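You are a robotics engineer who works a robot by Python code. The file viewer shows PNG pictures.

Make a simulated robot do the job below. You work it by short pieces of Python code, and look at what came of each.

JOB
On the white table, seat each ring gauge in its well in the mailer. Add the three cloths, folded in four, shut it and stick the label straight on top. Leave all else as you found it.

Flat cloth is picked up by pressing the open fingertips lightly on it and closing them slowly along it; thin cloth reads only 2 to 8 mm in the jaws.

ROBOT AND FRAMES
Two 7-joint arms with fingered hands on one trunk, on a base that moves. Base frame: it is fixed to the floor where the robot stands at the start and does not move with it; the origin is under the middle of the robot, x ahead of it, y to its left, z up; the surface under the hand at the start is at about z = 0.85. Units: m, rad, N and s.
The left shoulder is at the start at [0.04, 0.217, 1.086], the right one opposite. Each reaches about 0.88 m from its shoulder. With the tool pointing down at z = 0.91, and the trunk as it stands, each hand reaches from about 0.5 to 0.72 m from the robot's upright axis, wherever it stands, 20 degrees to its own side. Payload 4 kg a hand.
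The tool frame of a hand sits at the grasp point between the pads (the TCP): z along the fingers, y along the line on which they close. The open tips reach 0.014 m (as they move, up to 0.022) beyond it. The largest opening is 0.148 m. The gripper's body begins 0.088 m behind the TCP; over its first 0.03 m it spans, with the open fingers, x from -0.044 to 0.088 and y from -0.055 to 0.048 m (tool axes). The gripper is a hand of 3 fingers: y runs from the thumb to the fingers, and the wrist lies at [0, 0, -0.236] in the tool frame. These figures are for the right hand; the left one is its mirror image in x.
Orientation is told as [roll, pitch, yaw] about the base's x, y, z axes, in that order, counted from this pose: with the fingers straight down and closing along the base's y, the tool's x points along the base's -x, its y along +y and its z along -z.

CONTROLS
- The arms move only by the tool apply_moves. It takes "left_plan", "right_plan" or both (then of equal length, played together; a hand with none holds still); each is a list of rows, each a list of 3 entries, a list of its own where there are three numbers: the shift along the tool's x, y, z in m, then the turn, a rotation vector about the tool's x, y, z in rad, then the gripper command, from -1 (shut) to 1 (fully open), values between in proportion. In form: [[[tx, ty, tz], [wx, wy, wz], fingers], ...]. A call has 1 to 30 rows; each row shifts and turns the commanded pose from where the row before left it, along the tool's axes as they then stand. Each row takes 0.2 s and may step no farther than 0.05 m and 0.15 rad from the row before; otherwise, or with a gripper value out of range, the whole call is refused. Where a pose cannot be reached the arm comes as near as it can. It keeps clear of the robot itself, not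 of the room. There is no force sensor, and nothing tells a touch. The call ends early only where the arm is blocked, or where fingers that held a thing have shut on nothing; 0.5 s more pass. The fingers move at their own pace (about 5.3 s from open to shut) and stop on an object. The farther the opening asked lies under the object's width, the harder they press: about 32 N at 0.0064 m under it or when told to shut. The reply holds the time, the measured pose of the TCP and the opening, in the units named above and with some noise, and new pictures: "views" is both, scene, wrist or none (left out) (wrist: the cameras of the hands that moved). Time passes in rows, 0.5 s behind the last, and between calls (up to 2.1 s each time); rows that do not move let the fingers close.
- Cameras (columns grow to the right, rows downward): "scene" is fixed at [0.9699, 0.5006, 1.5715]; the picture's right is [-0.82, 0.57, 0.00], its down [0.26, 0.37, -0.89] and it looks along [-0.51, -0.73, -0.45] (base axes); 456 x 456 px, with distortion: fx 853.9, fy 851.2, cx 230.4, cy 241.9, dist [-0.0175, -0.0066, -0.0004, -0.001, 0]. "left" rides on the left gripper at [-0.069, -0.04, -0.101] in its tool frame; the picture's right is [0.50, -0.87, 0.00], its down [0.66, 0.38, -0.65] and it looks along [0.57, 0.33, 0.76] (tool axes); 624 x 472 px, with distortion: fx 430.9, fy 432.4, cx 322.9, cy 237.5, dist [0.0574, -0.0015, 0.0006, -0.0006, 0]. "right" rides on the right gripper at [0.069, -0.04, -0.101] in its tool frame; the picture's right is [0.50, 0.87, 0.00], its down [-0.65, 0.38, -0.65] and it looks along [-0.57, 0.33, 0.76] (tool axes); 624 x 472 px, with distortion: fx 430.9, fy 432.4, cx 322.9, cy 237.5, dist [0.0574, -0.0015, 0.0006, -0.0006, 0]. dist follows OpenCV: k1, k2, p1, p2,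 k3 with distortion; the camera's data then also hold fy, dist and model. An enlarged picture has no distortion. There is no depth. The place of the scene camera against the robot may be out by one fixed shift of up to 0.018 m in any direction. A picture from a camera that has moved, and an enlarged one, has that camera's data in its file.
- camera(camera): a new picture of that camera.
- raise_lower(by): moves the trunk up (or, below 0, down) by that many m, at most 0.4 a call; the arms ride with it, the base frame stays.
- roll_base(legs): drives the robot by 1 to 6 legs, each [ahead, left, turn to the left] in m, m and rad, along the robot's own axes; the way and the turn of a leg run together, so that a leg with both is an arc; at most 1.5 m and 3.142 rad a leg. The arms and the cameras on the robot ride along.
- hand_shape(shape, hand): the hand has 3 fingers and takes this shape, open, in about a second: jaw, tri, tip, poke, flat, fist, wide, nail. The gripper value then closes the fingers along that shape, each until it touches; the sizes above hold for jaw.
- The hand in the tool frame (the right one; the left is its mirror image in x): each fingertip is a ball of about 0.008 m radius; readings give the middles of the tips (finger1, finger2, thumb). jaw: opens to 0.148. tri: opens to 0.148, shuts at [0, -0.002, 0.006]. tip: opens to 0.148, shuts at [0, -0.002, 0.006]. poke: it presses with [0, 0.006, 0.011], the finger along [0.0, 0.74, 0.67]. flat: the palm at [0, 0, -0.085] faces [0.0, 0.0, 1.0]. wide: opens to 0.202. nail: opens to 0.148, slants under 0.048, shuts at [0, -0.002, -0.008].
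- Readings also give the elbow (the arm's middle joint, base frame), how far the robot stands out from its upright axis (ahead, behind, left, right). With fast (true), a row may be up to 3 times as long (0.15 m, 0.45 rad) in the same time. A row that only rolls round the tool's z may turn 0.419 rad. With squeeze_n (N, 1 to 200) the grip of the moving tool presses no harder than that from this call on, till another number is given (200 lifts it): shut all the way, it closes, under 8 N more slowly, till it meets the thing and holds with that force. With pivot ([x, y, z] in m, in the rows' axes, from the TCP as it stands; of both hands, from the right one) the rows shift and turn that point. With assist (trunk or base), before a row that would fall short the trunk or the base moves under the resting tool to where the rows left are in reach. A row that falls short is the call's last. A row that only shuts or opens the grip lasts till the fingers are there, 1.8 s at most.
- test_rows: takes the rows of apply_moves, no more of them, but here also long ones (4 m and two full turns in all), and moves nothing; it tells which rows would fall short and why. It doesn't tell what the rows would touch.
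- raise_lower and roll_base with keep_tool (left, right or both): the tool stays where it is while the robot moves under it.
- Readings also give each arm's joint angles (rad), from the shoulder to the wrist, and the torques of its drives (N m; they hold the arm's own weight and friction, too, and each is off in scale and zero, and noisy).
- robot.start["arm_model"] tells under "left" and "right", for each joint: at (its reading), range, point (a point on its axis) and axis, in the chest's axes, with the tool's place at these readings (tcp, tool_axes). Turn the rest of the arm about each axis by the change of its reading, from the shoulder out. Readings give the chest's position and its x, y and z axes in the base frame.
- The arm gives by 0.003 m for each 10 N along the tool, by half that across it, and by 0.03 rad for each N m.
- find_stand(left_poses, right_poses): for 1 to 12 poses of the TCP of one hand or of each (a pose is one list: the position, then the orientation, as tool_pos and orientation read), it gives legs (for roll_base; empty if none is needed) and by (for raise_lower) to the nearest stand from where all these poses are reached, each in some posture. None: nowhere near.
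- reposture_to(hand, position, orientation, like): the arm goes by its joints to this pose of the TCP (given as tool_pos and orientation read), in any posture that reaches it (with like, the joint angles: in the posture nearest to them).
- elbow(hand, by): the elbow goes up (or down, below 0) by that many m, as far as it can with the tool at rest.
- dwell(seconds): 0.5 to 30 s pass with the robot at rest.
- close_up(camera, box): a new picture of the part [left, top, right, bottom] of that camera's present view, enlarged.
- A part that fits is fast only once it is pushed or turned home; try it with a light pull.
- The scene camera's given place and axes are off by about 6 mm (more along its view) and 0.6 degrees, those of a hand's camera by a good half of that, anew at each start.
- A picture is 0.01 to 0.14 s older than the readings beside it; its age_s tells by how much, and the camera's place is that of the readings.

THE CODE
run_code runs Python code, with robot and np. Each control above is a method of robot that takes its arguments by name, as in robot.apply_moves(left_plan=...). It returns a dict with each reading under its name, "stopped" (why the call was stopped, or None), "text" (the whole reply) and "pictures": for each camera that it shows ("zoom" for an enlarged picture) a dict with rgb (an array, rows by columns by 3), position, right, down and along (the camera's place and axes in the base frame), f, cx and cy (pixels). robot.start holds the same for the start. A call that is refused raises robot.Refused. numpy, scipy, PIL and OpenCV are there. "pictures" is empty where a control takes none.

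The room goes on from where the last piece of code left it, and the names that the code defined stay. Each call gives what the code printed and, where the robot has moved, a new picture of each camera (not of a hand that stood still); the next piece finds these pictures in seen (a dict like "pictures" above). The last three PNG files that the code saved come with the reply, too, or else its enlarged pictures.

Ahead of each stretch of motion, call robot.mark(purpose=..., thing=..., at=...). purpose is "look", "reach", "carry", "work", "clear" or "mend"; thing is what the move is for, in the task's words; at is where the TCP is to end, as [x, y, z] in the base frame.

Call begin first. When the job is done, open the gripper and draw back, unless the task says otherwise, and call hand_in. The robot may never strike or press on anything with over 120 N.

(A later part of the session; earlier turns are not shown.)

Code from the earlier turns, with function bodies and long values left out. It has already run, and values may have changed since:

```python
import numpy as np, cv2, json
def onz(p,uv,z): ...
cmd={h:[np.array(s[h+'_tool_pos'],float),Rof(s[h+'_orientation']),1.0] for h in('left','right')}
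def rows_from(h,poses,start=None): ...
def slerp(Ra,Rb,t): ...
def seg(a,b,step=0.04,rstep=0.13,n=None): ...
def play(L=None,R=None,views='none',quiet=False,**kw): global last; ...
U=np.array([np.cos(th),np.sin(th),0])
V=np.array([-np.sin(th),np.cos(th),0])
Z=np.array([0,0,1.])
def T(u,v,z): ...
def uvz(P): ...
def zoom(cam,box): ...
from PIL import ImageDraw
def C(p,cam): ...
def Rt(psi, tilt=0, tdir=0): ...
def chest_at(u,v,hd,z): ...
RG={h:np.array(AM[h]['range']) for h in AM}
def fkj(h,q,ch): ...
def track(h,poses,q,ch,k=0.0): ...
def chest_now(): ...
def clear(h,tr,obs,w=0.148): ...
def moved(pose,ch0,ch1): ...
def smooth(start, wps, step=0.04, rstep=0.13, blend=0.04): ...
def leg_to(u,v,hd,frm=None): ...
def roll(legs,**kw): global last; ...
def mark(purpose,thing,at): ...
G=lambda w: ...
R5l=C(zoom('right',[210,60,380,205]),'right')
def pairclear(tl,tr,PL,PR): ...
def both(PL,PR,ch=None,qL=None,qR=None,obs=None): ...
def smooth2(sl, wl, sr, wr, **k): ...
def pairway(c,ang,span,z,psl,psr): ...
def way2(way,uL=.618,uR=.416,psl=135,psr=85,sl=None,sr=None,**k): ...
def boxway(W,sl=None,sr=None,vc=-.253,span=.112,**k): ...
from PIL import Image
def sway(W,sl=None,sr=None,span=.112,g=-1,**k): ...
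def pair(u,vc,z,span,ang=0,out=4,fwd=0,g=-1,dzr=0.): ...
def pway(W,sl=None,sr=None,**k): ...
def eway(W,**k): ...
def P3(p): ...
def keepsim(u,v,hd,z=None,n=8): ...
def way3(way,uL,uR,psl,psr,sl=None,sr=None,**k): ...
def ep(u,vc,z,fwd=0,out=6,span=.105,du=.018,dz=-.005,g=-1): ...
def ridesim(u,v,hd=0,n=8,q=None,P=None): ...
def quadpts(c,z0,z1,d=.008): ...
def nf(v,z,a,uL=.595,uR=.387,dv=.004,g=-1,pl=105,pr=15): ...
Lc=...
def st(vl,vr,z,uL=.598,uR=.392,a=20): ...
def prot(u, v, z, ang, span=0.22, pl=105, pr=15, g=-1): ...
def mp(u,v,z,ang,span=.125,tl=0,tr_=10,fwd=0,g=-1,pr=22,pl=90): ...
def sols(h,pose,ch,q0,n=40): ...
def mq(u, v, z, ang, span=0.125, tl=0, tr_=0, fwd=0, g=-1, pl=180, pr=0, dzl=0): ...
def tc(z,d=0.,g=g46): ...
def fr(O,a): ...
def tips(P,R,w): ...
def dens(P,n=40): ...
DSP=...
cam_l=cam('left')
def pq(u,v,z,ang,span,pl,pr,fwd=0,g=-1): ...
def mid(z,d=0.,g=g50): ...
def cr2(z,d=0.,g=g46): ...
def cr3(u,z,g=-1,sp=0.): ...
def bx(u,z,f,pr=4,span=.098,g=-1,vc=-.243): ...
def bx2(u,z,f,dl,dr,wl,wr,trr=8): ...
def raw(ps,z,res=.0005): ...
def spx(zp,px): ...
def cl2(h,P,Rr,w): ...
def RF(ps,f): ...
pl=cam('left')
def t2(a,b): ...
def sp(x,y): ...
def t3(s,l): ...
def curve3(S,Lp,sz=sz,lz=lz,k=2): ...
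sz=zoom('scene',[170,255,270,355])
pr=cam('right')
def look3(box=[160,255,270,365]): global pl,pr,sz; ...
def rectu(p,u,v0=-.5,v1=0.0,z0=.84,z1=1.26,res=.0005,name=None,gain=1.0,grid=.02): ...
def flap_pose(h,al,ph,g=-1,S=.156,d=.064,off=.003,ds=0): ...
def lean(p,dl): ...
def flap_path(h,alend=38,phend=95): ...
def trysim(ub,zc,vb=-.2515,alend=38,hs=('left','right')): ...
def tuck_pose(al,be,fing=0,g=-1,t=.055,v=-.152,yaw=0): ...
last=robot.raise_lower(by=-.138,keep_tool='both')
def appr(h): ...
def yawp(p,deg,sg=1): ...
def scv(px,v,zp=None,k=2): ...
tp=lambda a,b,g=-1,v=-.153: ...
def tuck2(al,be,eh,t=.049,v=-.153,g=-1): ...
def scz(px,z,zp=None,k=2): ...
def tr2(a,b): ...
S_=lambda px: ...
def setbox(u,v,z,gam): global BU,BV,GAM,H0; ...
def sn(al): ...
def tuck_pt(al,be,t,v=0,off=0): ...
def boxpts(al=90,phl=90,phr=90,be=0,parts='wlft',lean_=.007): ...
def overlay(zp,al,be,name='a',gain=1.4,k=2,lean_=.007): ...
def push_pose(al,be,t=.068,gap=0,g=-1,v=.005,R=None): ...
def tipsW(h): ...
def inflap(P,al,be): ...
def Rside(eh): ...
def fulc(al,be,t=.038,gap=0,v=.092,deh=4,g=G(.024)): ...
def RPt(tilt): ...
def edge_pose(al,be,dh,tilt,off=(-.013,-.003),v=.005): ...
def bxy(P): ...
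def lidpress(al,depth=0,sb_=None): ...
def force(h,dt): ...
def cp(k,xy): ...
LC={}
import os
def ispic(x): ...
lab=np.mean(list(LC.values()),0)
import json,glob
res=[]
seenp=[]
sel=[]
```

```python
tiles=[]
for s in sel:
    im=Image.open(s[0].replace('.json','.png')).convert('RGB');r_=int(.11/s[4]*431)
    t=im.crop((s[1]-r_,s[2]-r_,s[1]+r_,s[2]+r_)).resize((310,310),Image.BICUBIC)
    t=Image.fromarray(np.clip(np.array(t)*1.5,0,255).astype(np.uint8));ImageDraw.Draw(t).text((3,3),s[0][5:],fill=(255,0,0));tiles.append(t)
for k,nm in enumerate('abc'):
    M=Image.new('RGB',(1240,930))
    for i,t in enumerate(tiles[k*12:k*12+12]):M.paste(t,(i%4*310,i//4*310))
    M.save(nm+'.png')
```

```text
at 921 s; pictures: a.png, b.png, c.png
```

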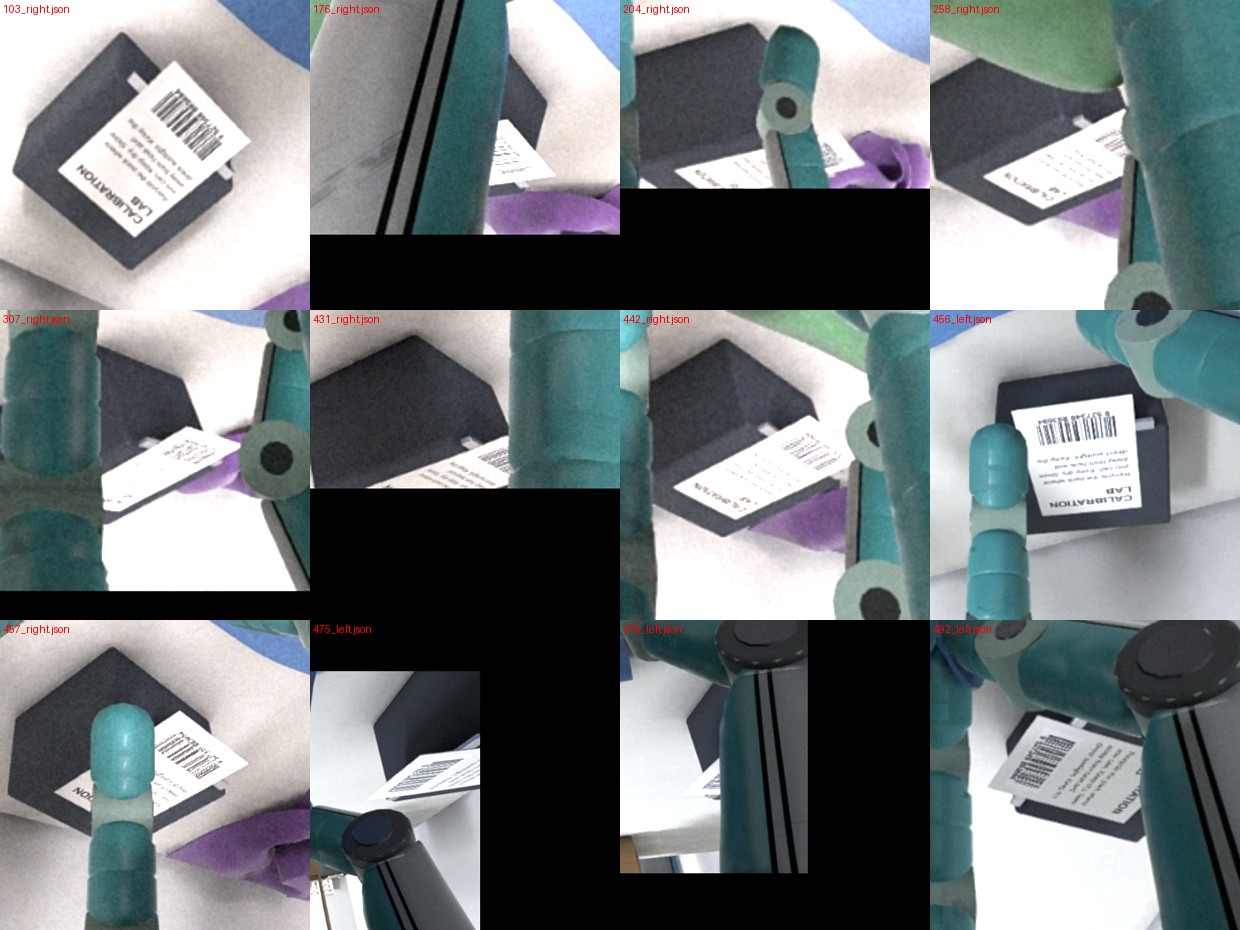

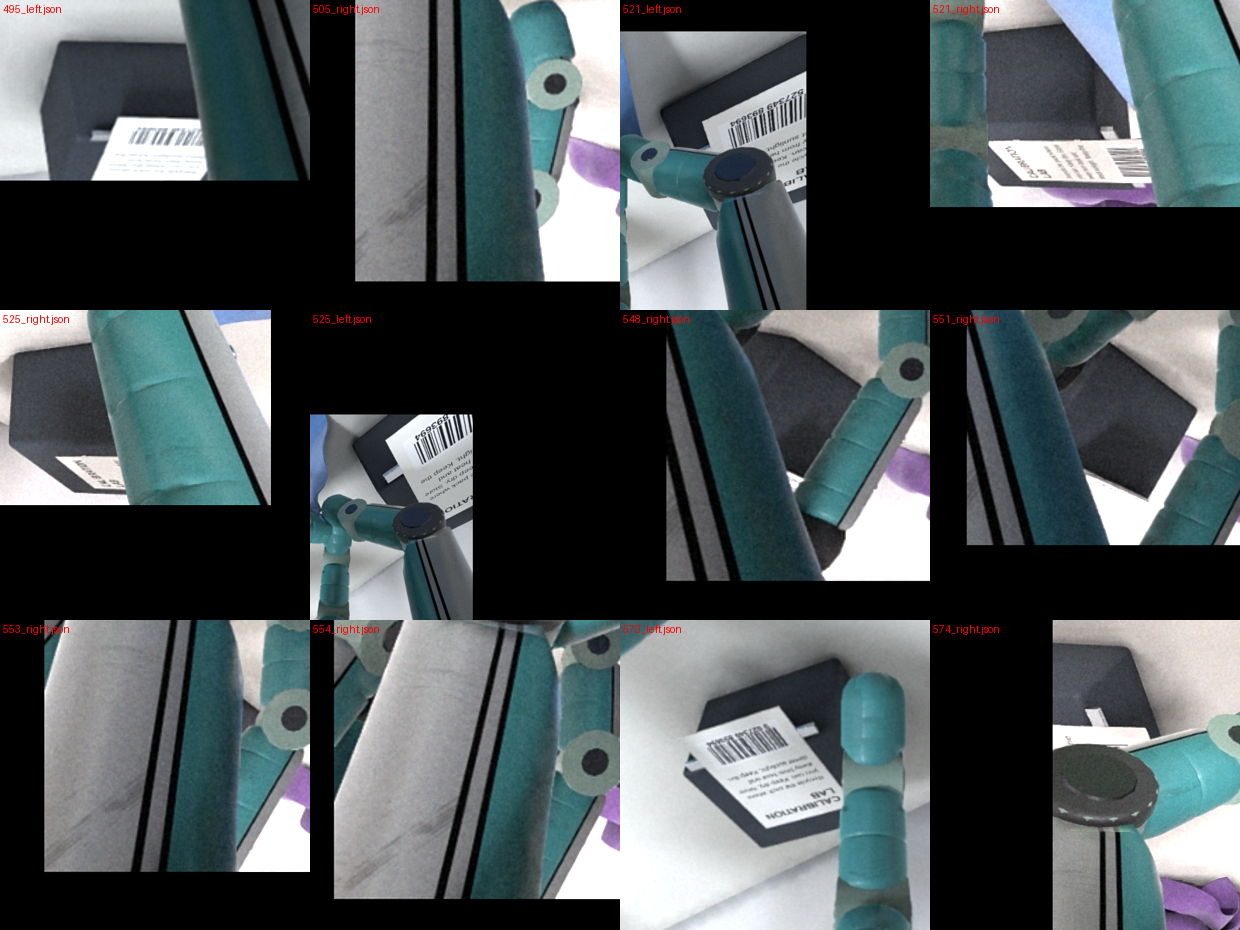

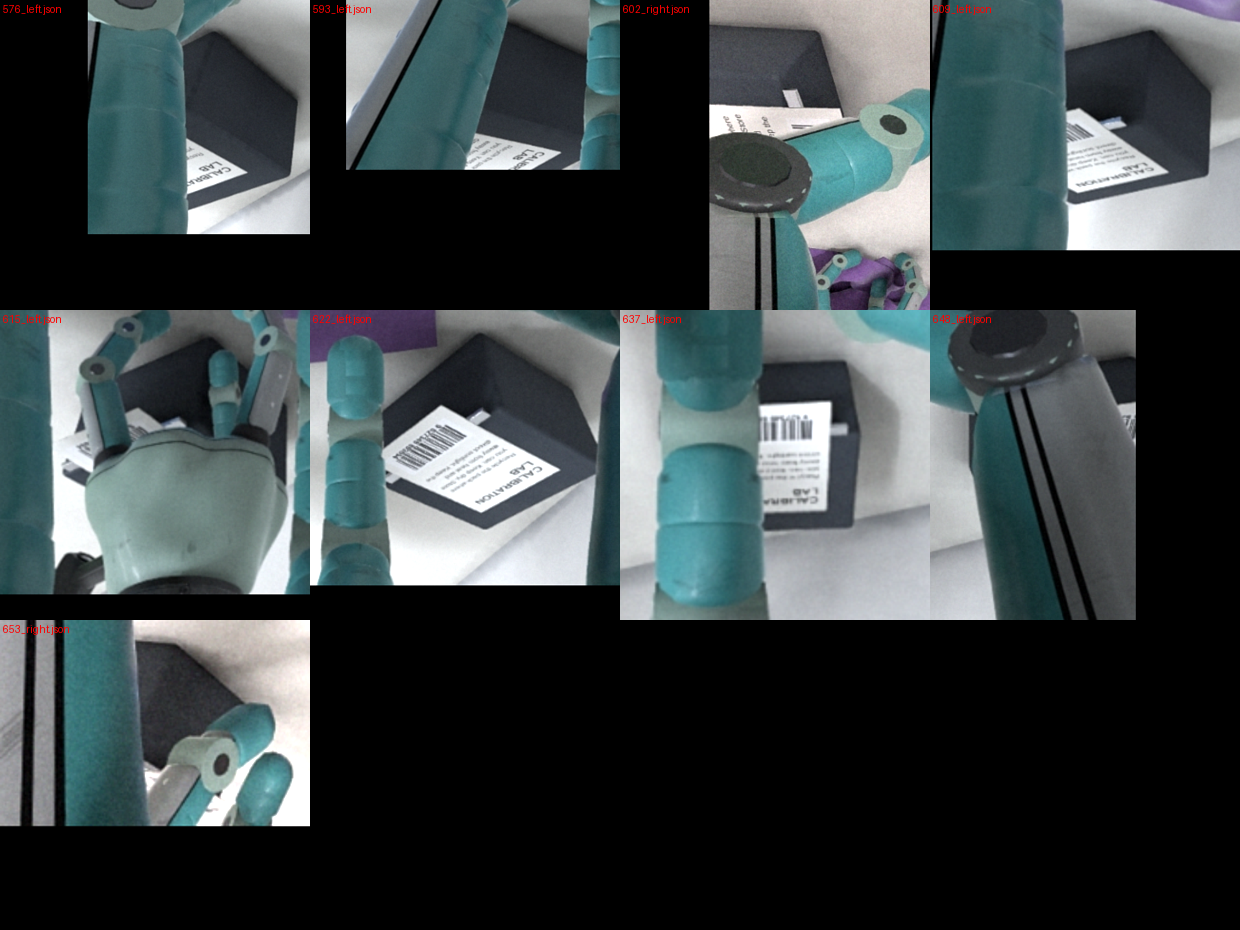

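```python
print(RG['left'].round(2).tolist(),RG['right'].round(2).tolist())
ch=chest_now()
for h in('left','right'):
    print(h,uvz(fkj(h,np.array(last[h+'_joint angles']),ch)[2]).round(3) if False else [uvz(x).round(3).tolist() for x in fkj(h,np.array(last[h+'_joint angles']),ch)[2]])
def Rp(az,pitch,top):
    az,p,t=np.radians([az,pitch,top]);a=np.cos(az)*U+np.sin(az)*V
    z=np.cos(p)*a-np.sin(p)*Z;up=np.sin(p)*a+np.cos(p)*Z;e2=np.cross(z,up)
    return np.c_[np.cos(t)*up-np.sin(t)*e2,np.sin(t)*up+np.cos(t)*e2,z]
Pn=(LC['nearL']+LC['nearR'])/2;Pf=(LC['farL']+LC['farR'])/2;LA=(Pf-Pn)/np.linalg.norm(Pf-Pn);print(uvz(Pn),uvz(LA))
def marg(h,tr):
    lo,hi=RG[h].T;Q=np.array([t[0] for t in tr])
    return round(max(t[1] for t in tr),4),round(float(min((Q-lo).min(),(hi-Q).min())),2),round(float(np.abs(Q[:,5]).min()),2),Q[-1].round(2).tolist(),uvz(tr[-1][2][3]).round(2).tolist()
L0=(cmd['left'][0]+Z*.10,cmd['left'][1],G(.03))
q0=track('left',seg(tuple(cmd['left']),L0),last['left_joint angles'],ch)[-1][0]
for (u,v,hd,z) in[(-.08,0,0,1.152),(-.03,0,0,1.152),(0,0,0,1.152),(0,.1,0,1.152),(0,-.05,15,1.152),(.05,-.05,15,1.152),(.05,-.1,25,1.152),(0,0,0,1.05),(0,0,20,1.05)]:
    c1=chest_at(u,v,hd,z);s=moved(L0,ch,c1)
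    for top in(270,150):
        tgt=(Pn,Rp(-16.2,15,top),G(.03))
        tr=track('left',seg(s,tgt),q0,c1)
        print((u,v,hd,z),top,marg('left',tr))
```

```text
[[-1.15, 2.97], [-0.4, 2.57], [-2.57, 2.57], [0.03, 2.51], [-2.86, 2.86], [-2.86, 2.86], [-3.0, 3.0]] [[-1.15, 2.97], [-0.4, 2.57], [-2.57, 2.57], [0.03, 2.51], [-2.86, 2.86], [-2.86, 2.86], [-3.0, 3.0]]
left [[-0.038, -0.104, 1.153], [-0.038, -0.033, 1.153], [0.057, 0.012, 1.183], [0.293, 0.093, 1.246], [0.356, 0.024, 1.236], [0.433, -0.145, 1.199], [0.433, -0.153, 1.145]]
right [[-0.038, -0.396, 1.154], [-0.038, -0.467, 1.154], [0.042, -0.517, 1.209], [0.246, -0.61, 1.336], [0.289, -0.527, 1.329], [0.324, -0.347, 1.285], [0.332, -0.347, 1.23]]
[0.669  0.4248 0.9253] [ 0.9605 -0.2784 -0.0011]
(-0.08, 0, 0, 1.152) 270 (0.0, 0.72, 0.21, [0.98, 0.88, -1.01, 1.06, -1.14, 0.29, -0.97], [0.17, 0.48, 1.03])
(-0.08, 0, 0, 1.152) 150 (0.0, 0.04, 0.1, [1.24, 0.93, -1.56, 1.06, -2.81, -0.18, -0.86], [0.19, 0.49, 1.07])
(-0.03, 0, 0, 1.152) 270 (0.0001, 0.72, 0.07, [1.17, 1.08, -1.51, 1.33, -2.0, -0.07, 0.35], [0.19, 0.53, 1.08])
(-0.03, 0, 0, 1.152) 150 (0.0, 0.05, 0.04, [1.1, 1.08, -1.39, 1.33, -2.81, -0.04, -1.01], [0.19, 0.53, 1.07])
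(0, 0, 0, 1.152) 270 (0.0001, 0.44, 0.03, [0.95, 1.15, -1.21, 1.46, -2.43, 0.03, 0.62], [0.19, 0.54, 1.06])
(0, 0, 0, 1.152) 150 (0.0, 0.04, 0.03, [0.97, 1.15, -1.25, 1.47, -2.82, 0.03, -1.07], [0.19, 0.54, 1.06])
(0, 0.1, 0, 1.152) 270 (0.0, 0.06, 0.45, [0.67, 0.95, -0.77, 1.68, -2.79, 0.45, 0.55], [0.2, 0.6, 0.99])
(0, 0.1, 0, 1.152) 150 (0.0466, 0.06, 0.58, [0.52, 0.82, -0.48, 1.68, -2.61, 0.58, -1.97], [0.19, 0.58, 0.94])
(0, -0.05, 15, 1.152) 270 (0.0, 0.73, 0.4, [1.03, 0.7, -1.01, 1.01, -1.13, 0.45, -1.16], [0.18, 0.45, 1.01])
(0, -0.05, 15, 1.152) 150 (0.0001, 0.07, 0.06, [1.33, 0.75, -1.71, 1.01, -2.79, -0.31, -0.8], [0.19, 0.46, 1.08])
(0.05, -0.05, 15, 1.152) 270 (0.0, 0.74, 0.28, [0.98, 0.87, -1.08, 1.28, -1.15, 0.31, -0.97], [0.17, 0.48, 1.02])
(0.05, -0.05, 15, 1.152) 150 (0.0, 0.1, 0.05, [1.28, 0.91, -1.64, 1.28, -2.77, -0.19, -0.94], [0.19, 0.49, 1.08])
(0.05, -0.1, 25, 1.152) 270 (0.0001, 0.74, 0.59, [1.09, 0.53, -0.98, 0.8, -1.08, 0.68, -1.45], [0.19, 0.39, 1.02])
(0.05, -0.1, 25, 1.152) 150 (0.0001, 0.43, 0.08, [1.45, 0.55, -2.06, 0.8, -2.37, -0.61, -0.84], [0.21, 0.4, 1.1])
(0, 0, 0, 1.05) 270 (0.0001, 0.69, 0.17, [1.39, 1.24, -1.53, 1.58, -2.13, 0.17, 0.42], [0.18, 0.55, 1.02])
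(0, 0, 0, 1.05) 150 (0.0, 0.08, 0.08, [1.63, 1.23, -1.87, 1.58, -2.78, 0.08, -0.89], [0.19, 0.55, 1.05])
(0, 0, 20, 1.05) 270 (0.0, 0.75, 0.35, [1.33, 0.66, -1.33, 1.21, -1.53, 0.35, -0.44], [0.17, 0.51, 0.99])
(0, 0, 20, 1.05) 150 (0.0, 0.39, 0.1, [1.66, 0.64, -1.99, 1.21, -2.43, -0.13, -1.0], [0.18, 0.51, 1.07])
at 921 s; pictures: none, as the robot has not moved
```

```python
setbox(.621,-.263,.95,-3.5)
LidC=T(.521,-.257,.951)
cP=chest_at(-.03,0,8,1.152)
s=moved(L0,ch,cP);tgt=(Pn,Rp(-16.2,15,270),G(.03));tr=track('left',seg(s,tgt),q0,cP);print(marg('left',tr))
up_=(Pn+Z*.15-LA*.08,Rp(-16.2,20,270),-1);q1=track('left',seg(tgt,up_),tr[-1][0],cP)[-1][0]
R0=tuple(cmd['right']);qr0=last['right_joint angles']
place=(LidC-BU*.052+Z*.02,Rp(-3.5,22,270),-1)
for (u,v,hd) in[(-.1,-.25,0),(-.15,-.3,0),(-.15,-.35,10),(-.1,-.35,10),(-.1,-.4,20),(-.15,-.4,20),(-.1,-.5,30),(-.15,-.5,30),(-.2,-.4,30),(-.1,-.3,20),(-.12,-.3,30)]:
    c2=chest_at(u,v,hd,1.152)
    PL=seg(moved(up_,cP,c2),place);tl=track('left',PL,q1,c2)
    pr_=(LidC+BU*.04+Z*.014,Rt(35,25,20),-1)
    PR=seg(moved(R0,ch,c2),pr_);trr=track('right',PR,qr0,c2)
    print((u,v,hd),marg('left',tl),'|',marg('right',trr)[:3],pairclear(tl[-1:],trr[-1:],PL[-1:],PR[-1:]))
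```

```text
(0.0002, 0.73, 0.18, [1.04, 0.83, -1.14, 1.18, -1.27, 0.22, -0.77], [0.17, 0.5, 1.03])
(-0.1, -0.25, 0) (0.3163, 0.07, 0.44, [1.08, 0.9, -0.91, 1.92, -2.79, 1.2, 0.45], [0.16, 0.24, 1.05]) | (0.0, 0.59, 1.2) (0.194, 'prox', 'prox', 0)
(-0.15, -0.3, 0) (0.267, 0.08, 0.43, [1.09, 0.8, -0.92, 1.71, -2.78, 1.07, 0.44], [0.13, 0.16, 1.04]) | (0.0002, 0.34, 1.26) (0.148, 'prox', 'prox', 0)
(-0.15, -0.35, 10) (0.2163, 0.04, 0.41, [1.12, 0.64, -0.99, 1.69, -2.82, 1.05, 0.45], [0.09, 0.12, 1.03]) | (0.0001, 0.5, 1.25) (0.12, 'prox', 'palm', 0)
(-0.1, -0.35, 10) (0.2651, 0.12, 0.41, [0.95, 0.84, -0.76, 1.96, -2.74, 1.16, 0.3], [0.07, 0.16, 1.02]) | (0.0, 0.58, 1.24) (0.178, 'prox', 'palm', 0)
(-0.1, -0.4, 20) (0.2087, 0.07, 0.39, [0.98, 0.64, -0.84, 1.91, -2.79, 1.15, 0.29], [0.04, 0.1, 1.0]) | (0.0, 0.58, 1.27) (0.142, 'fing', 'palm', 0)
(-0.15, -0.4, 20) (0.1706, 0.05, 0.38, [1.15, 0.45, -1.04, 1.6, -2.82, 0.99, 0.44], [0.06, 0.05, 1.03]) | (0.0001, 0.58, 1.26) (0.092, 'prox', 'palm', 0)
(-0.1, -0.5, 30) (0.1066, 0.07, 0.36, [1.09, 0.45, -1.04, 1.72, -2.79, 0.99, 0.35], [0.02, -0.02, 1.01]) | (0.0, 0.55, 1.32) (0.065, 'fing', 'palm', 0)
(-0.15, -0.5, 30) (0.0755, 0.06, 0.36, [1.15, 0.22, -1.1, 1.37, -2.8, 0.87, 0.32], [0.04, -0.08, 1.02]) | (0.0001, 0.55, 1.31) (0.027, 'prox', 'palm', 0)
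(-0.2, -0.4, 30) (0.093, 0.05, 0.37, [1.27, -0.21, -1.2, 0.82, -2.81, 0.69, 0.44], [0.07, -0.11, 1.06]) | (0.0002, 0.53, 1.25) (-0.003, 'prox', 'prox', 0)
(-0.1, -0.3, 20) (0.2859, 0.1, 0.39, [1.11, 0.62, -0.97, 1.9, -2.76, 1.14, 0.41], [0.06, 0.2, 1.03]) | (0.0, 0.54, 1.25) (0.197, 'prox', 'palm', 0)
(-0.12, -0.3, 30) (0.276, 0.07, 0.38, [1.12, 0.35, -0.96, 1.79, -2.79, 1.15, 0.33], [0.03, 0.16, 1.02]) | (0.0, 0.47, 1.27) (0.191, 'fing', 'palm', 0)
at 921 s; pictures: none, as the robot has not moved
```

```python
sz0=zoom('scene',[60,200,330,430])
mark('clear','mailer lid',L0[0])
PL=smooth(tuple(cmd['left']),[(L0[0],L0[1],G(.036))],step=.03,rstep=.125)
r=play(PL,None)
look3([60,200,330,430])
```

```text
t 923.1 stopped None
left [0.3484, -0.3194, 1.0614] [-7.   4.   9.4] w 0.0365 err [ 0.0012 -0.0008 -0.0005] q [2.037, 0.414, -1.843, 1.553, -1.581, 1.66, -0.489]
at 923 s; pictures: scene, left, a.png, b.png, c.png
```

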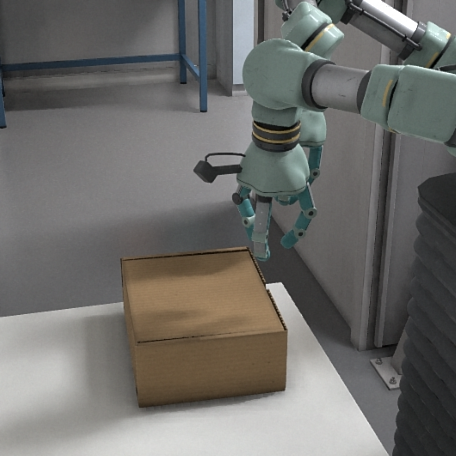

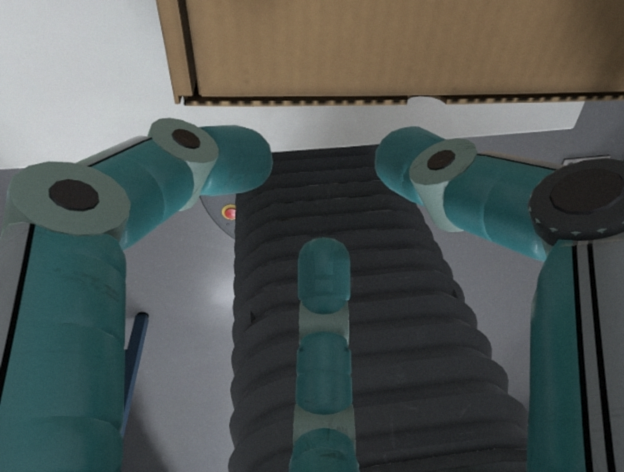

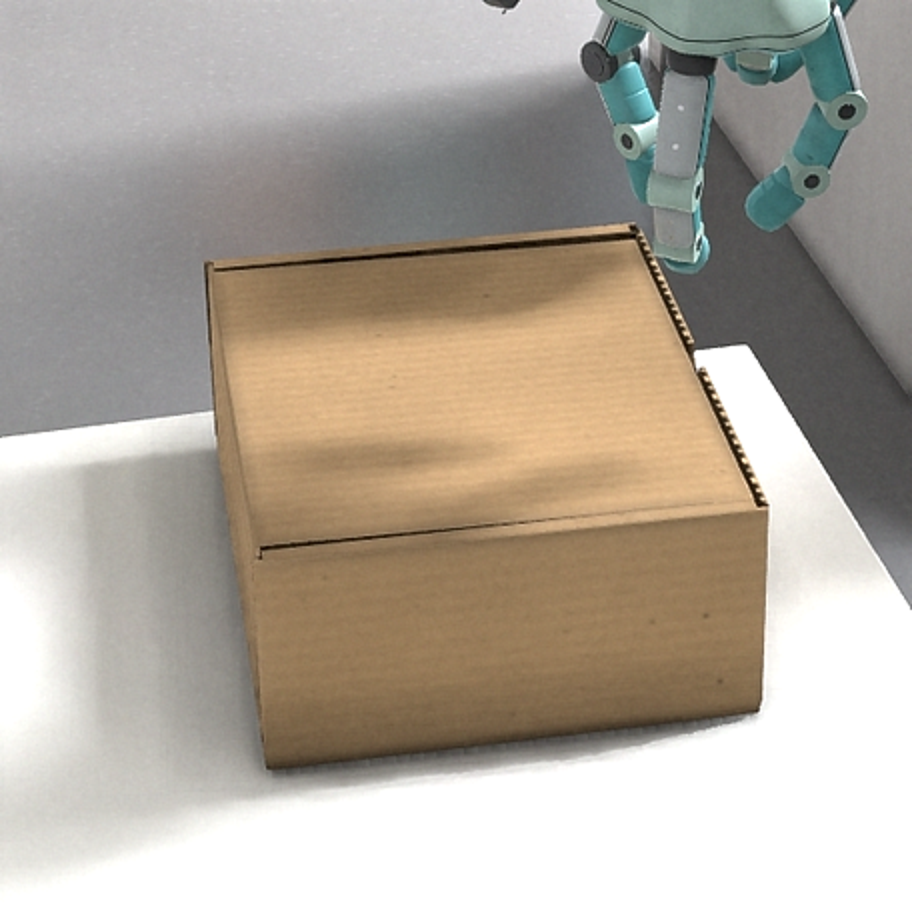

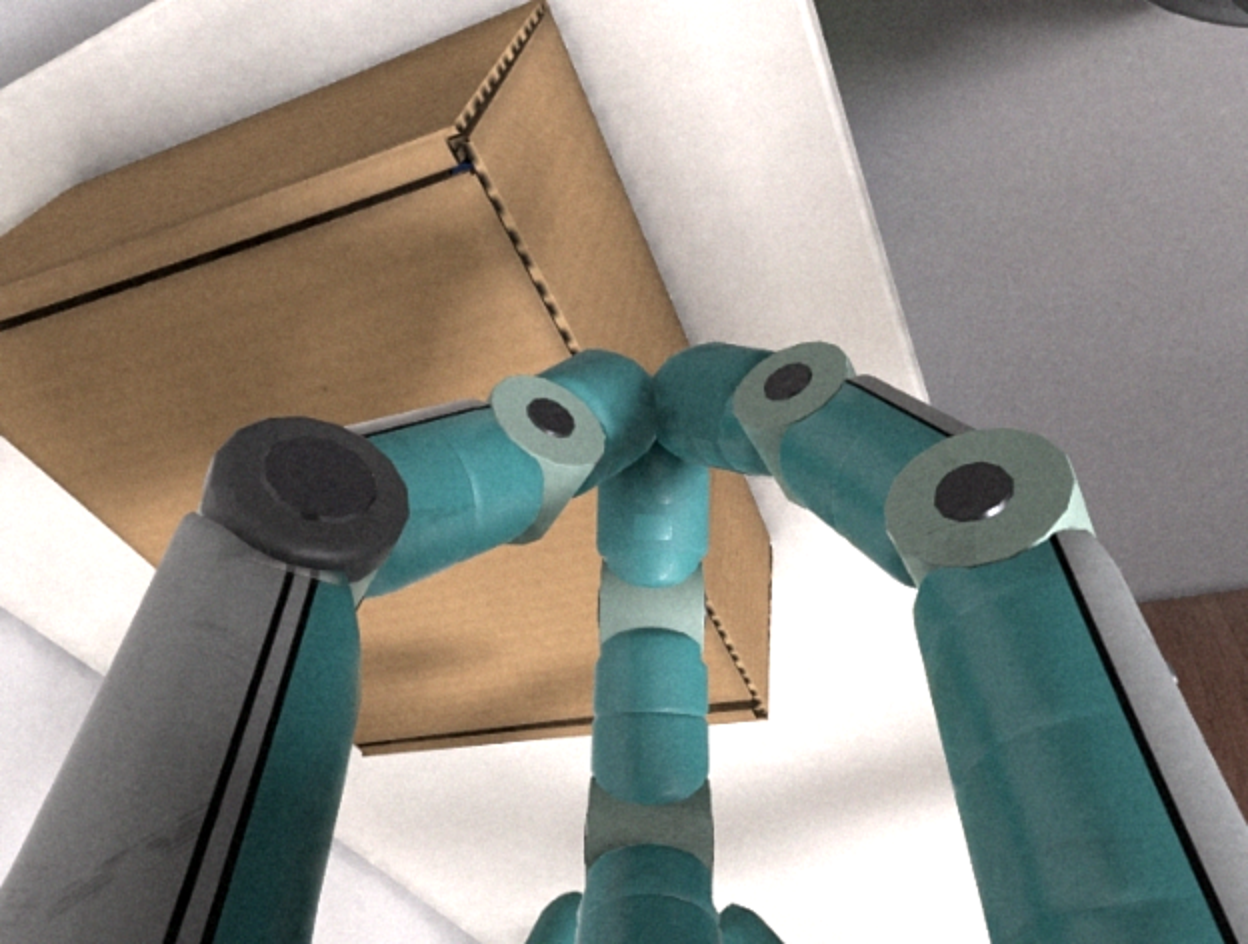

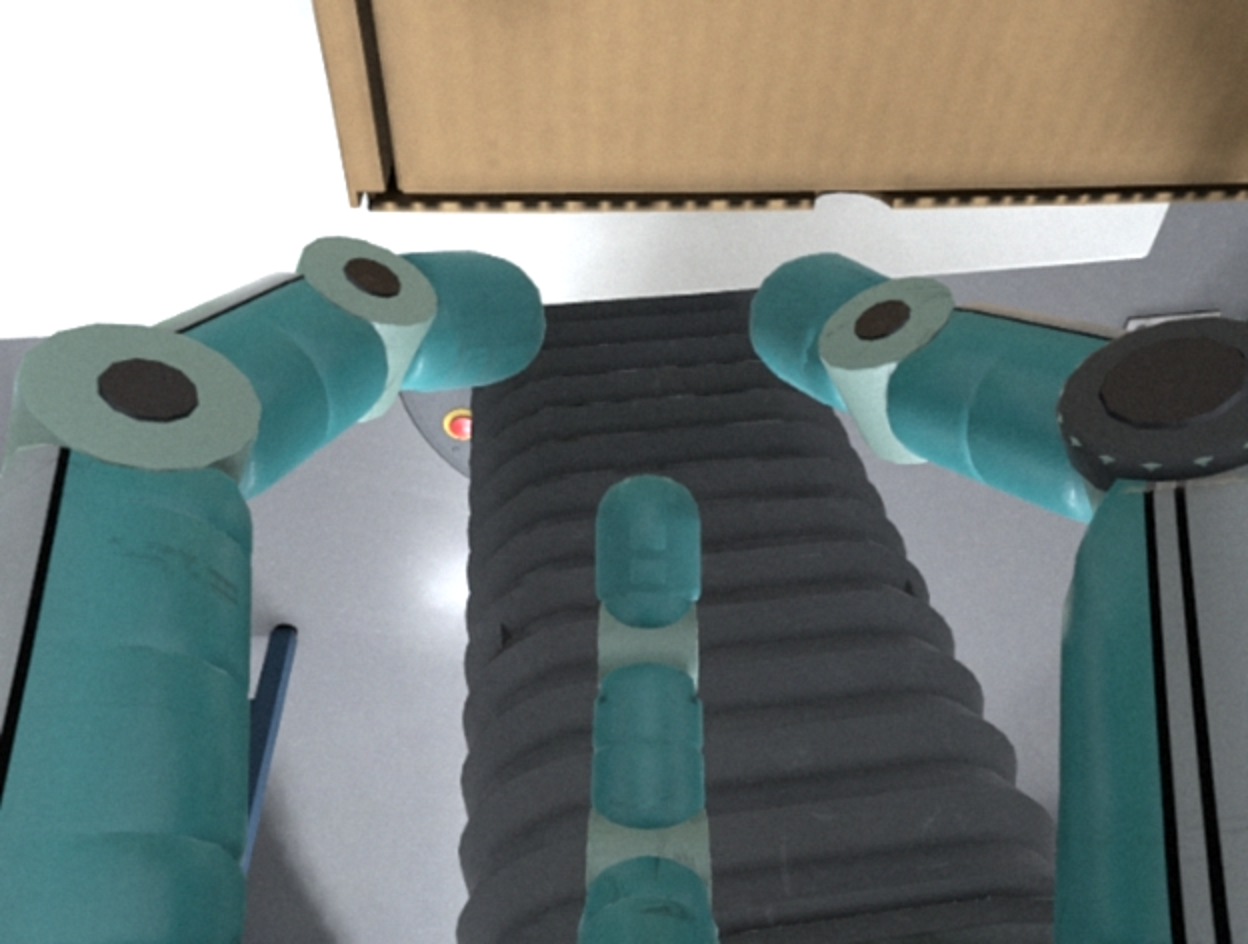

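```python
print(sz['rgb'].shape)
prc,plc=C(pr,'right'),C(pl,'left')
h2=lambda x,y:((x+.5)/2-.5,(y+.5)/2-.5)
for nm,px in dict(lidBR=(216,272),lidFR=(636,240),lidBL=(261,547),wallFL=(768,507),wallBL=(259,558),wallFR=(637,225),wallBR=(206,262)).items():
    print(nm,scz(px,.951,sz))
print('feet',scz((266,769),.85,sz),scz((761,711),.85,sz))
print('L cam lid front edge',[uvz(onz(plc,h2(*p),.949)).round(4) for p in[(398,192),(800,191),(1240,189)]],'left edge',[uvz(onz(plc,h2(*p),.95)).round(4) for p in[(398,190),(373,0)]])
print('R cam lid right edge',[uvz(onz(prc,h2(*p),.95)).round(4) for p in[(470,171),(0,330)]],'left wall outer',[uvz(onz(prc,h2(*p),.951)).round(4) for p in[(766,718),(363,756)]])
```

```text
(456, 456, 3)
lidBR [ 0.613  -0.3734  0.951 ]
lidFR [ 0.4166 -0.3571  0.951 ]
lidBL [ 0.6266 -0.1402  0.951 ]
wallFL [ 0.4259 -0.1195  0.951 ]
wallBL [ 0.6285 -0.1327  0.951 ]
wallFR [ 0.412 -0.372  0.951]
wallBR [ 0.6162 -0.3844  0.951 ]
feet [ 0.6308 -0.1325  0.85  ] [ 0.4255 -0.1209  0.85  ]
L cam lid front edge [array([ 0.4275, -0.1327,  0.949 ]), array([ 0.4221, -0.2349,  0.949 ]), array([ 0.4137, -0.3605,  0.949 ])] left edge [array([ 0.4284, -0.1329,  0.95  ]), array([ 0.4689, -0.1357,  0.95  ])]
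R cam lid right edge [array([ 0.4137, -0.3686,  0.95  ]), array([ 0.5763, -0.3778,  0.95  ])] left wall outer [array([ 0.4258, -0.122 ,  0.951 ]), array([ 0.6305, -0.1336,  0.951 ])]
at 923 s; pictures: none, as the robot has not moved
```

```python
setbox(.62,-.261,.95,-3.3);LidC=T(.5204,-.2552,.9505)
BOX=boxpts(0,90,90,90,parts='wl')
ch=chest_now();q0=last['left_joint angles'];L0=tuple(cmd['left'])
LB=np.cross(Z,LA)
for (u,v,hd) in[(.03,-.05,15),(.04,-.08,15),(.04,-.08,20),(.03,-.1,20),(.05,-.1,15),(.05,-.12,20)]:
    c1=chest_at(u+.008,v,hd,1.152);s=moved(L0,ch,c1)
    Rg=Rp(-16.2,12,270)
    W=[(Pn-LA*.08+Z*.04,Rg,G(.036)),(Pn+LA*.005,Rg,G(.036))]
    PL=smooth(s,W,rstep=.125);tl=track('left',PL,q0,c1)
    W2=[(Pn+Z*.12-LA*.02,Rp(-16.2,12,270),-1),(LidC+BV*.10+Z*.10,Rp(-93.3,22,270),-1),(LidC+BV*.052+Z*.02,Rp(-93.3,24,270),-1)]
    PL2=smooth(PL[-1],W2,rstep=.125);tl2=track('left',PL2,tl[-1][0],c1)
    pr_=(LidC-BV*.04+Z*.014,Rt(35,15,90),-1)
    PR=seg(moved(tuple(cmd['right']),ch,c1),pr_);trr=track('right',PR,last['right_joint angles'],c1)
    print((u,v,hd),marg('left',tl),'\n    ',marg('left',tl2),'\n    ',marg('right',trr),pairclear(tl2[-1:],trr[-1:],PL2[-1:],PR[-1:]))
    rows=rows_from('left',[moved(p,c1,ch) for p in PL])
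    t=robot.test_rows(left_plan=rows[:30]);print(len(rows),t['text'][:400])
```

```text
(0.03, -0.05, 15) (0.0001, 0.7, 0.22, [0.93, 0.79, -0.97, 1.19, -1.07, 0.35, -1.16], [0.18, 0.46, 1.0]) 
     (0.0, 0.4, 0.24, [1.32, 0.0, -1.47, 1.3, -1.18, 0.86, -1.23], [0.37, 0.23, 1.07]) 
     (0.0, 0.38, 1.51, [2.15, 1.31, -2.14, 1.99, -1.73, 1.56, 1.37], [0.32, -0.55, 1.21]) (0.048, 'fing', 'fing', 0)
15 every row is in reach
left fingertips at the last pose, as now bent (base frame): [[0.655, -0.18, 0.909], [0.619, -0.209, 0.909], [0.643, -0.201, 0.947]]
(0.04, -0.08, 15) (0.0, 0.7, 0.31, [0.94, 0.82, -0.97, 1.12, -0.91, 0.43, -1.35], [0.18, 0.44, 1.01]) 
     (0.0, 0.49, 0.33, [1.34, 0.09, -1.51, 1.4, -1.13, 0.83, -1.23], [0.37, 0.24, 1.07]) 
     (0.0, 0.37, 1.49, [2.11, 1.27, -2.11, 2.06, -1.73, 1.51, 1.5], [0.35, -0.57, 1.21]) (0.048, 'fing', 'fing', 0)
15 every row is in reach
left fingertips at the last pose, as now bent (base frame): [[0.665, -0.15, 0.909], [0.629, -0.179, 0.909], [0.652, -0.171, 0.947]]
(0.04, -0.08, 20) (0.0, 0.74, 0.38, [1.0, 0.67, -0.96, 1.01, -0.99, 0.51, -1.38], [0.18, 0.42, 1.0]) 
     (0.0, 0.38, 0.41, [1.32, -0.02, -1.47, 1.3, -1.16, 0.92, -1.3], [0.35, 0.22, 1.07]) 
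     (0.0, 0.31, 1.51, [2.2, 1.41, -2.15, 2.12, -1.8, 1.6, 1.49], [0.35, -0.58, 1.19]) (0.048, 'fing', 'fing', 0)
15 every row is in reach
left fingertips at the last pose, as now bent (base frame): [[0.667, -0.222, 0.908], [0.629, -0.247, 0.908], [0.652, -0.241, 0.947]]
(0.03, -0.1, 20) (0.0001, 0.74, 0.47, [1.04, 0.62, -0.95, 0.84, -0.95, 0.63, -1.53], [0.19, 0.39, 1.01]) 
     (0.0, 0.4, 0.51, [1.32, 0.0, -1.46, 1.27, -1.15, 0.98, -1.37], [0.34, 0.21, 1.07]) 
     (0.0, 0.34, 1.5, [2.16, 1.34, -2.13, 2.1, -1.77, 1.55, 1.55], [0.36, -0.58, 1.2]) (0.048, 'fing', 'fing', 0)
15 every row is in reach
left fingertips at the last pose, as now bent (base frame): [[0.687, -0.213, 0.908], [0.649, -0.238, 0.909], [0.673, -0.232, 0.947]]
(0.05, -0.1, 15) (0.0001, 0.71, 0.37, [0.94, 0.85, -0.98, 1.09, -0.81, 0.48, -1.46], [0.18, 0.43, 1.01]) 
     (0.0, 0.56, 0.38, [1.35, 0.16, -1.53, 1.48, -1.1, 0.8, -1.23], [0.37, 0.24, 1.08]) 
     (0.0, 0.35, 1.47, [2.1, 1.23, -2.08, 2.11, -1.73, 1.48, 1.6], [0.36, -0.59, 1.21]) (0.048, 'fing', 'fing', 0)
15 every row is in reach
left fingertips at the last pose, as now bent (base frame): [[0.668, -0.128, 0.909], [0.632, -0.157, 0.909], [0.655, -0.149, 0.947]]
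(0.05, -0.12, 20) (0.0001, 0.74, 0.5, [1.03, 0.68, -0.97, 0.86, -0.88, 0.66, -1.58], [0.19, 0.39, 1.01]) 
     (0.0, 0.49, 0.54, [1.33, 0.09, -1.49, 1.4, -1.13, 0.92, -1.32], [0.35, 0.22, 1.07]) 
     (0.0, 0.29, 1.49, [2.14, 1.32, -2.1, 2.18, -1.78, 1.52, 1.67], [0.38, -0.6, 1.2]) (0.048, 'fing', 'fing', 0)
15 every row is in reach
left fingertips at the last pose, as now bent (base frame): [[0.685, -0.185, 0.909], [0.647, -0.21, 0.909], [0.671, -0.204, 0.947]]
at 923 s; pictures: scene
```

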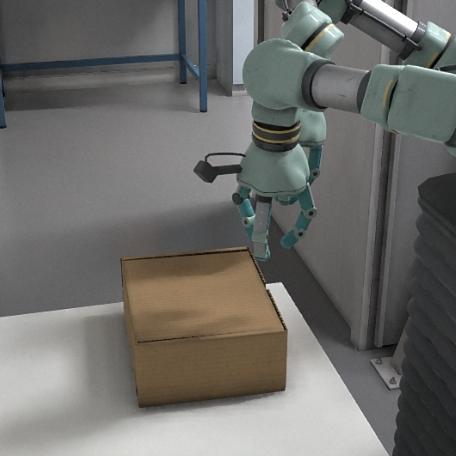

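```python
mark('reach','label',Pn)
r=roll([leg_to(.04,-.09,18)])
look3([60,200,330,430])
```

```text
t 925.6 stopped None base [ 0.0405 -0.0874  0.    ] hd 17.812438208632457 [0.0077, -0.096, -0.044] chest [ 0.0465 -0.0866  1.1528]
left [0.511  0.1406 1.0621] [-6.9901  4.0107 47.6301]
right [ 0.4911 -0.046   1.0489] [-4.6983 -6.4744 53.0159]
at 926 s; pictures: scene, right, left, a.png, b.png, c.png
```

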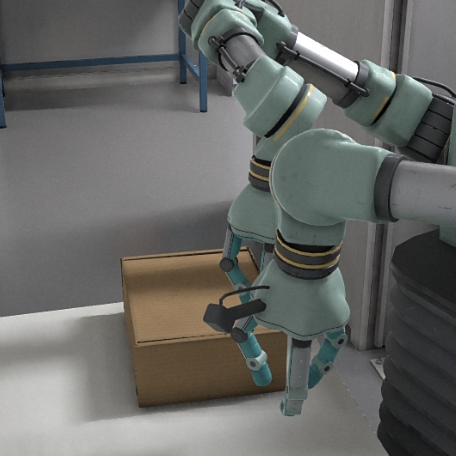

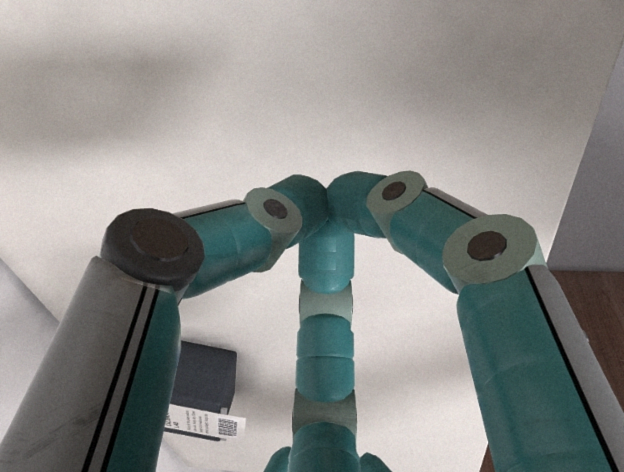

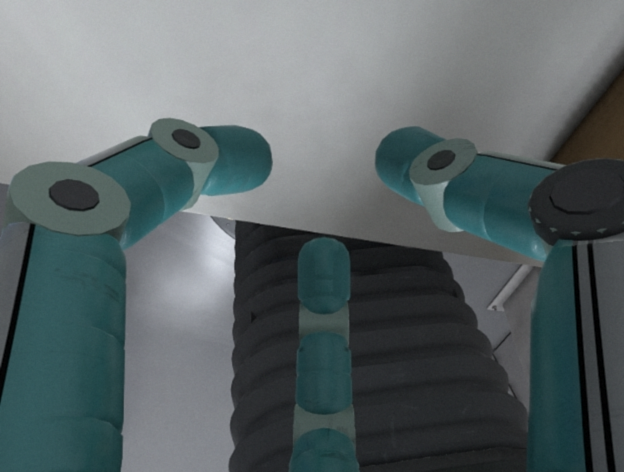

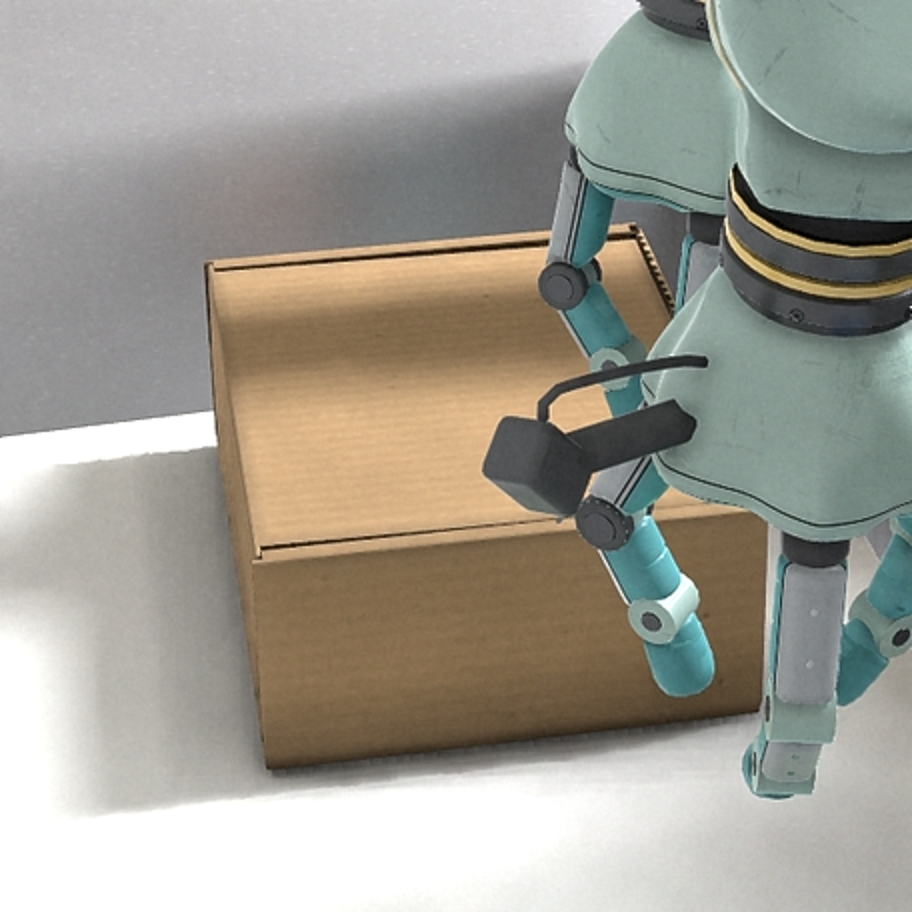

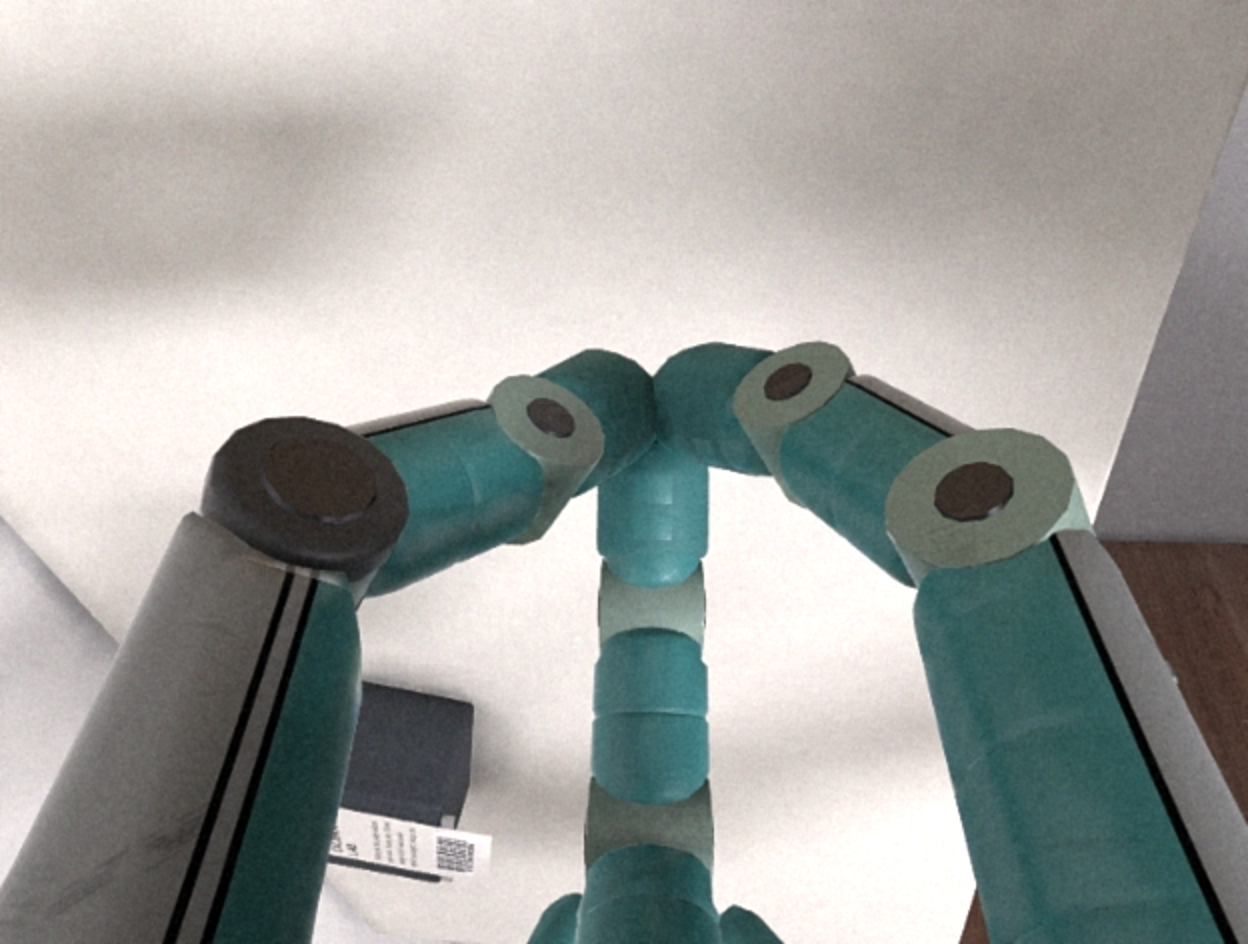

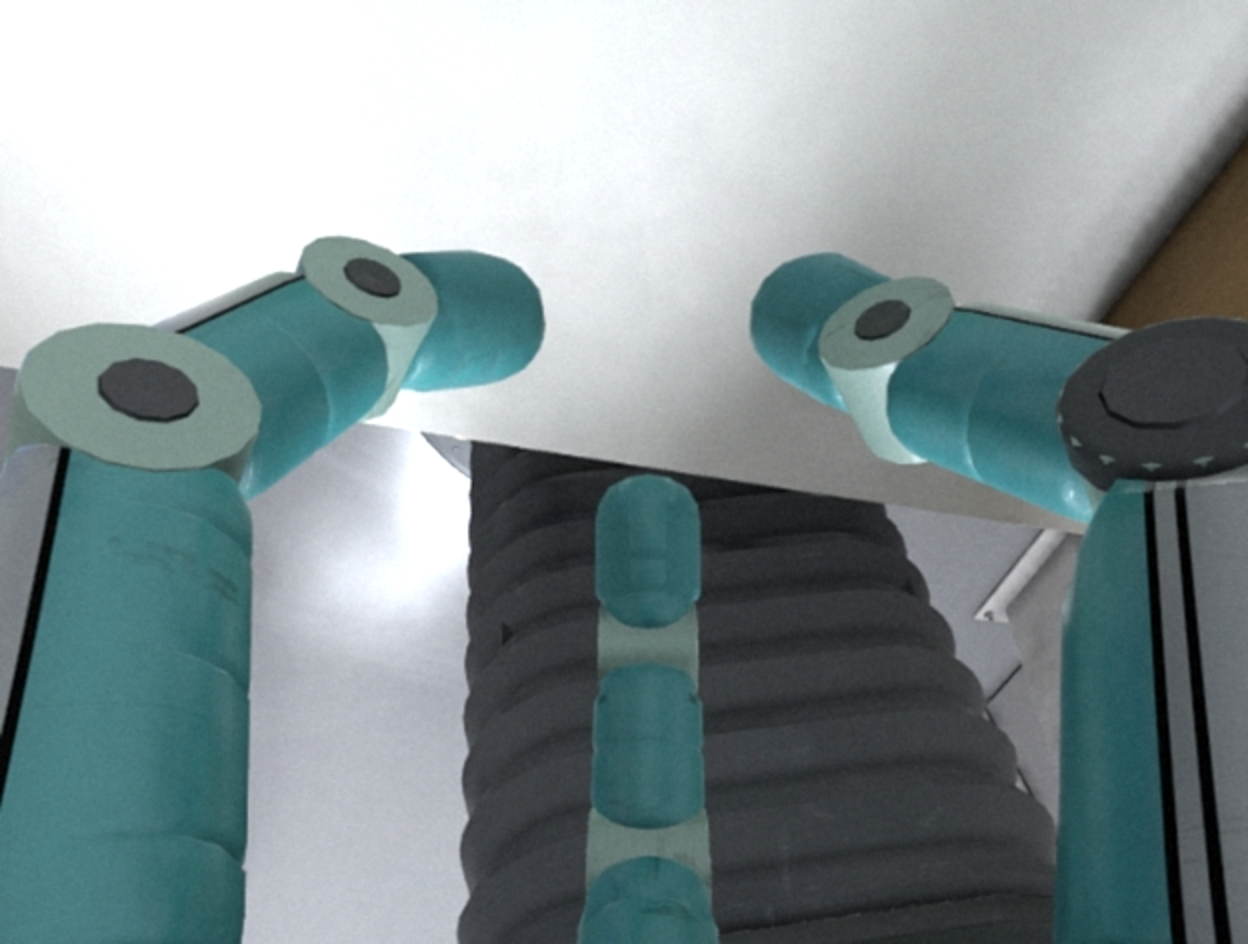

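```python
TAB=np.array([T(u,v,.85) for u in np.arange(.34,.92,.015) for v in np.arange(-.42,.82,.015)])
Rg=Rp(-16.2,12,270)
pre=Pn-LA*.05+Z*.008
PL=smooth(tuple(cmd['left']),[(Pn-LA*.085+Z*.03-LB*.02,slerp(cmd['left'][1],Rg,.92),G(.036)),(pre,Rg,G(.036))],rstep=.125)
o=both(PL,[tuple(cmd['right'])],obs=np.r_[TAB,DSP,BOX])
t=robot.test_rows(left_plan=rows_from('left',PL));print(t['text'][:200])
if min(clear('left',o[0],np.r_[TAB,DSP],.036)[0],1)>.015 and 'every row' in t['text']:
    mark('reach','label',pre)
    r=play(PL,None)
    look3()
```

```text
left rows 13 err 0.0 box (0.038, 'fing', 12) wall (0.267, 'fing', 12) q [ 0.9   0.9  -0.95  1.23 -0.9   0.45 -1.35] elb [0.13 0.45 1.01]
right rows 1 err 0.0001 box (0.108, 'fing', 0) wall (0.367, 'prox', 0) q [ 2.16  0.48 -1.91  1.99 -1.71  1.56  1.9 ] elb [ 0.46 -0.33  1.33]
pair (0.129, 'prox', 'prox', 0)
every row is in reach
left fingertips at the last pose, as now bent (base frame): [[0.752, 0.213, 0.92], [0.724, 0.176, 0.92], [0.744, 0.189, 0.958]]
t 929.6 stopped None
left [0.7355, 0.1962, 0.9337] [-77.9   0.1  53.4] w 0.0365 err [0.0009 0.0002 0.0003] q [0.895, 0.902, -0.937, 1.251, -0.927, 0.454, -1.323]
at 930 s; pictures: scene, left, a.png, b.png, c.png
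```

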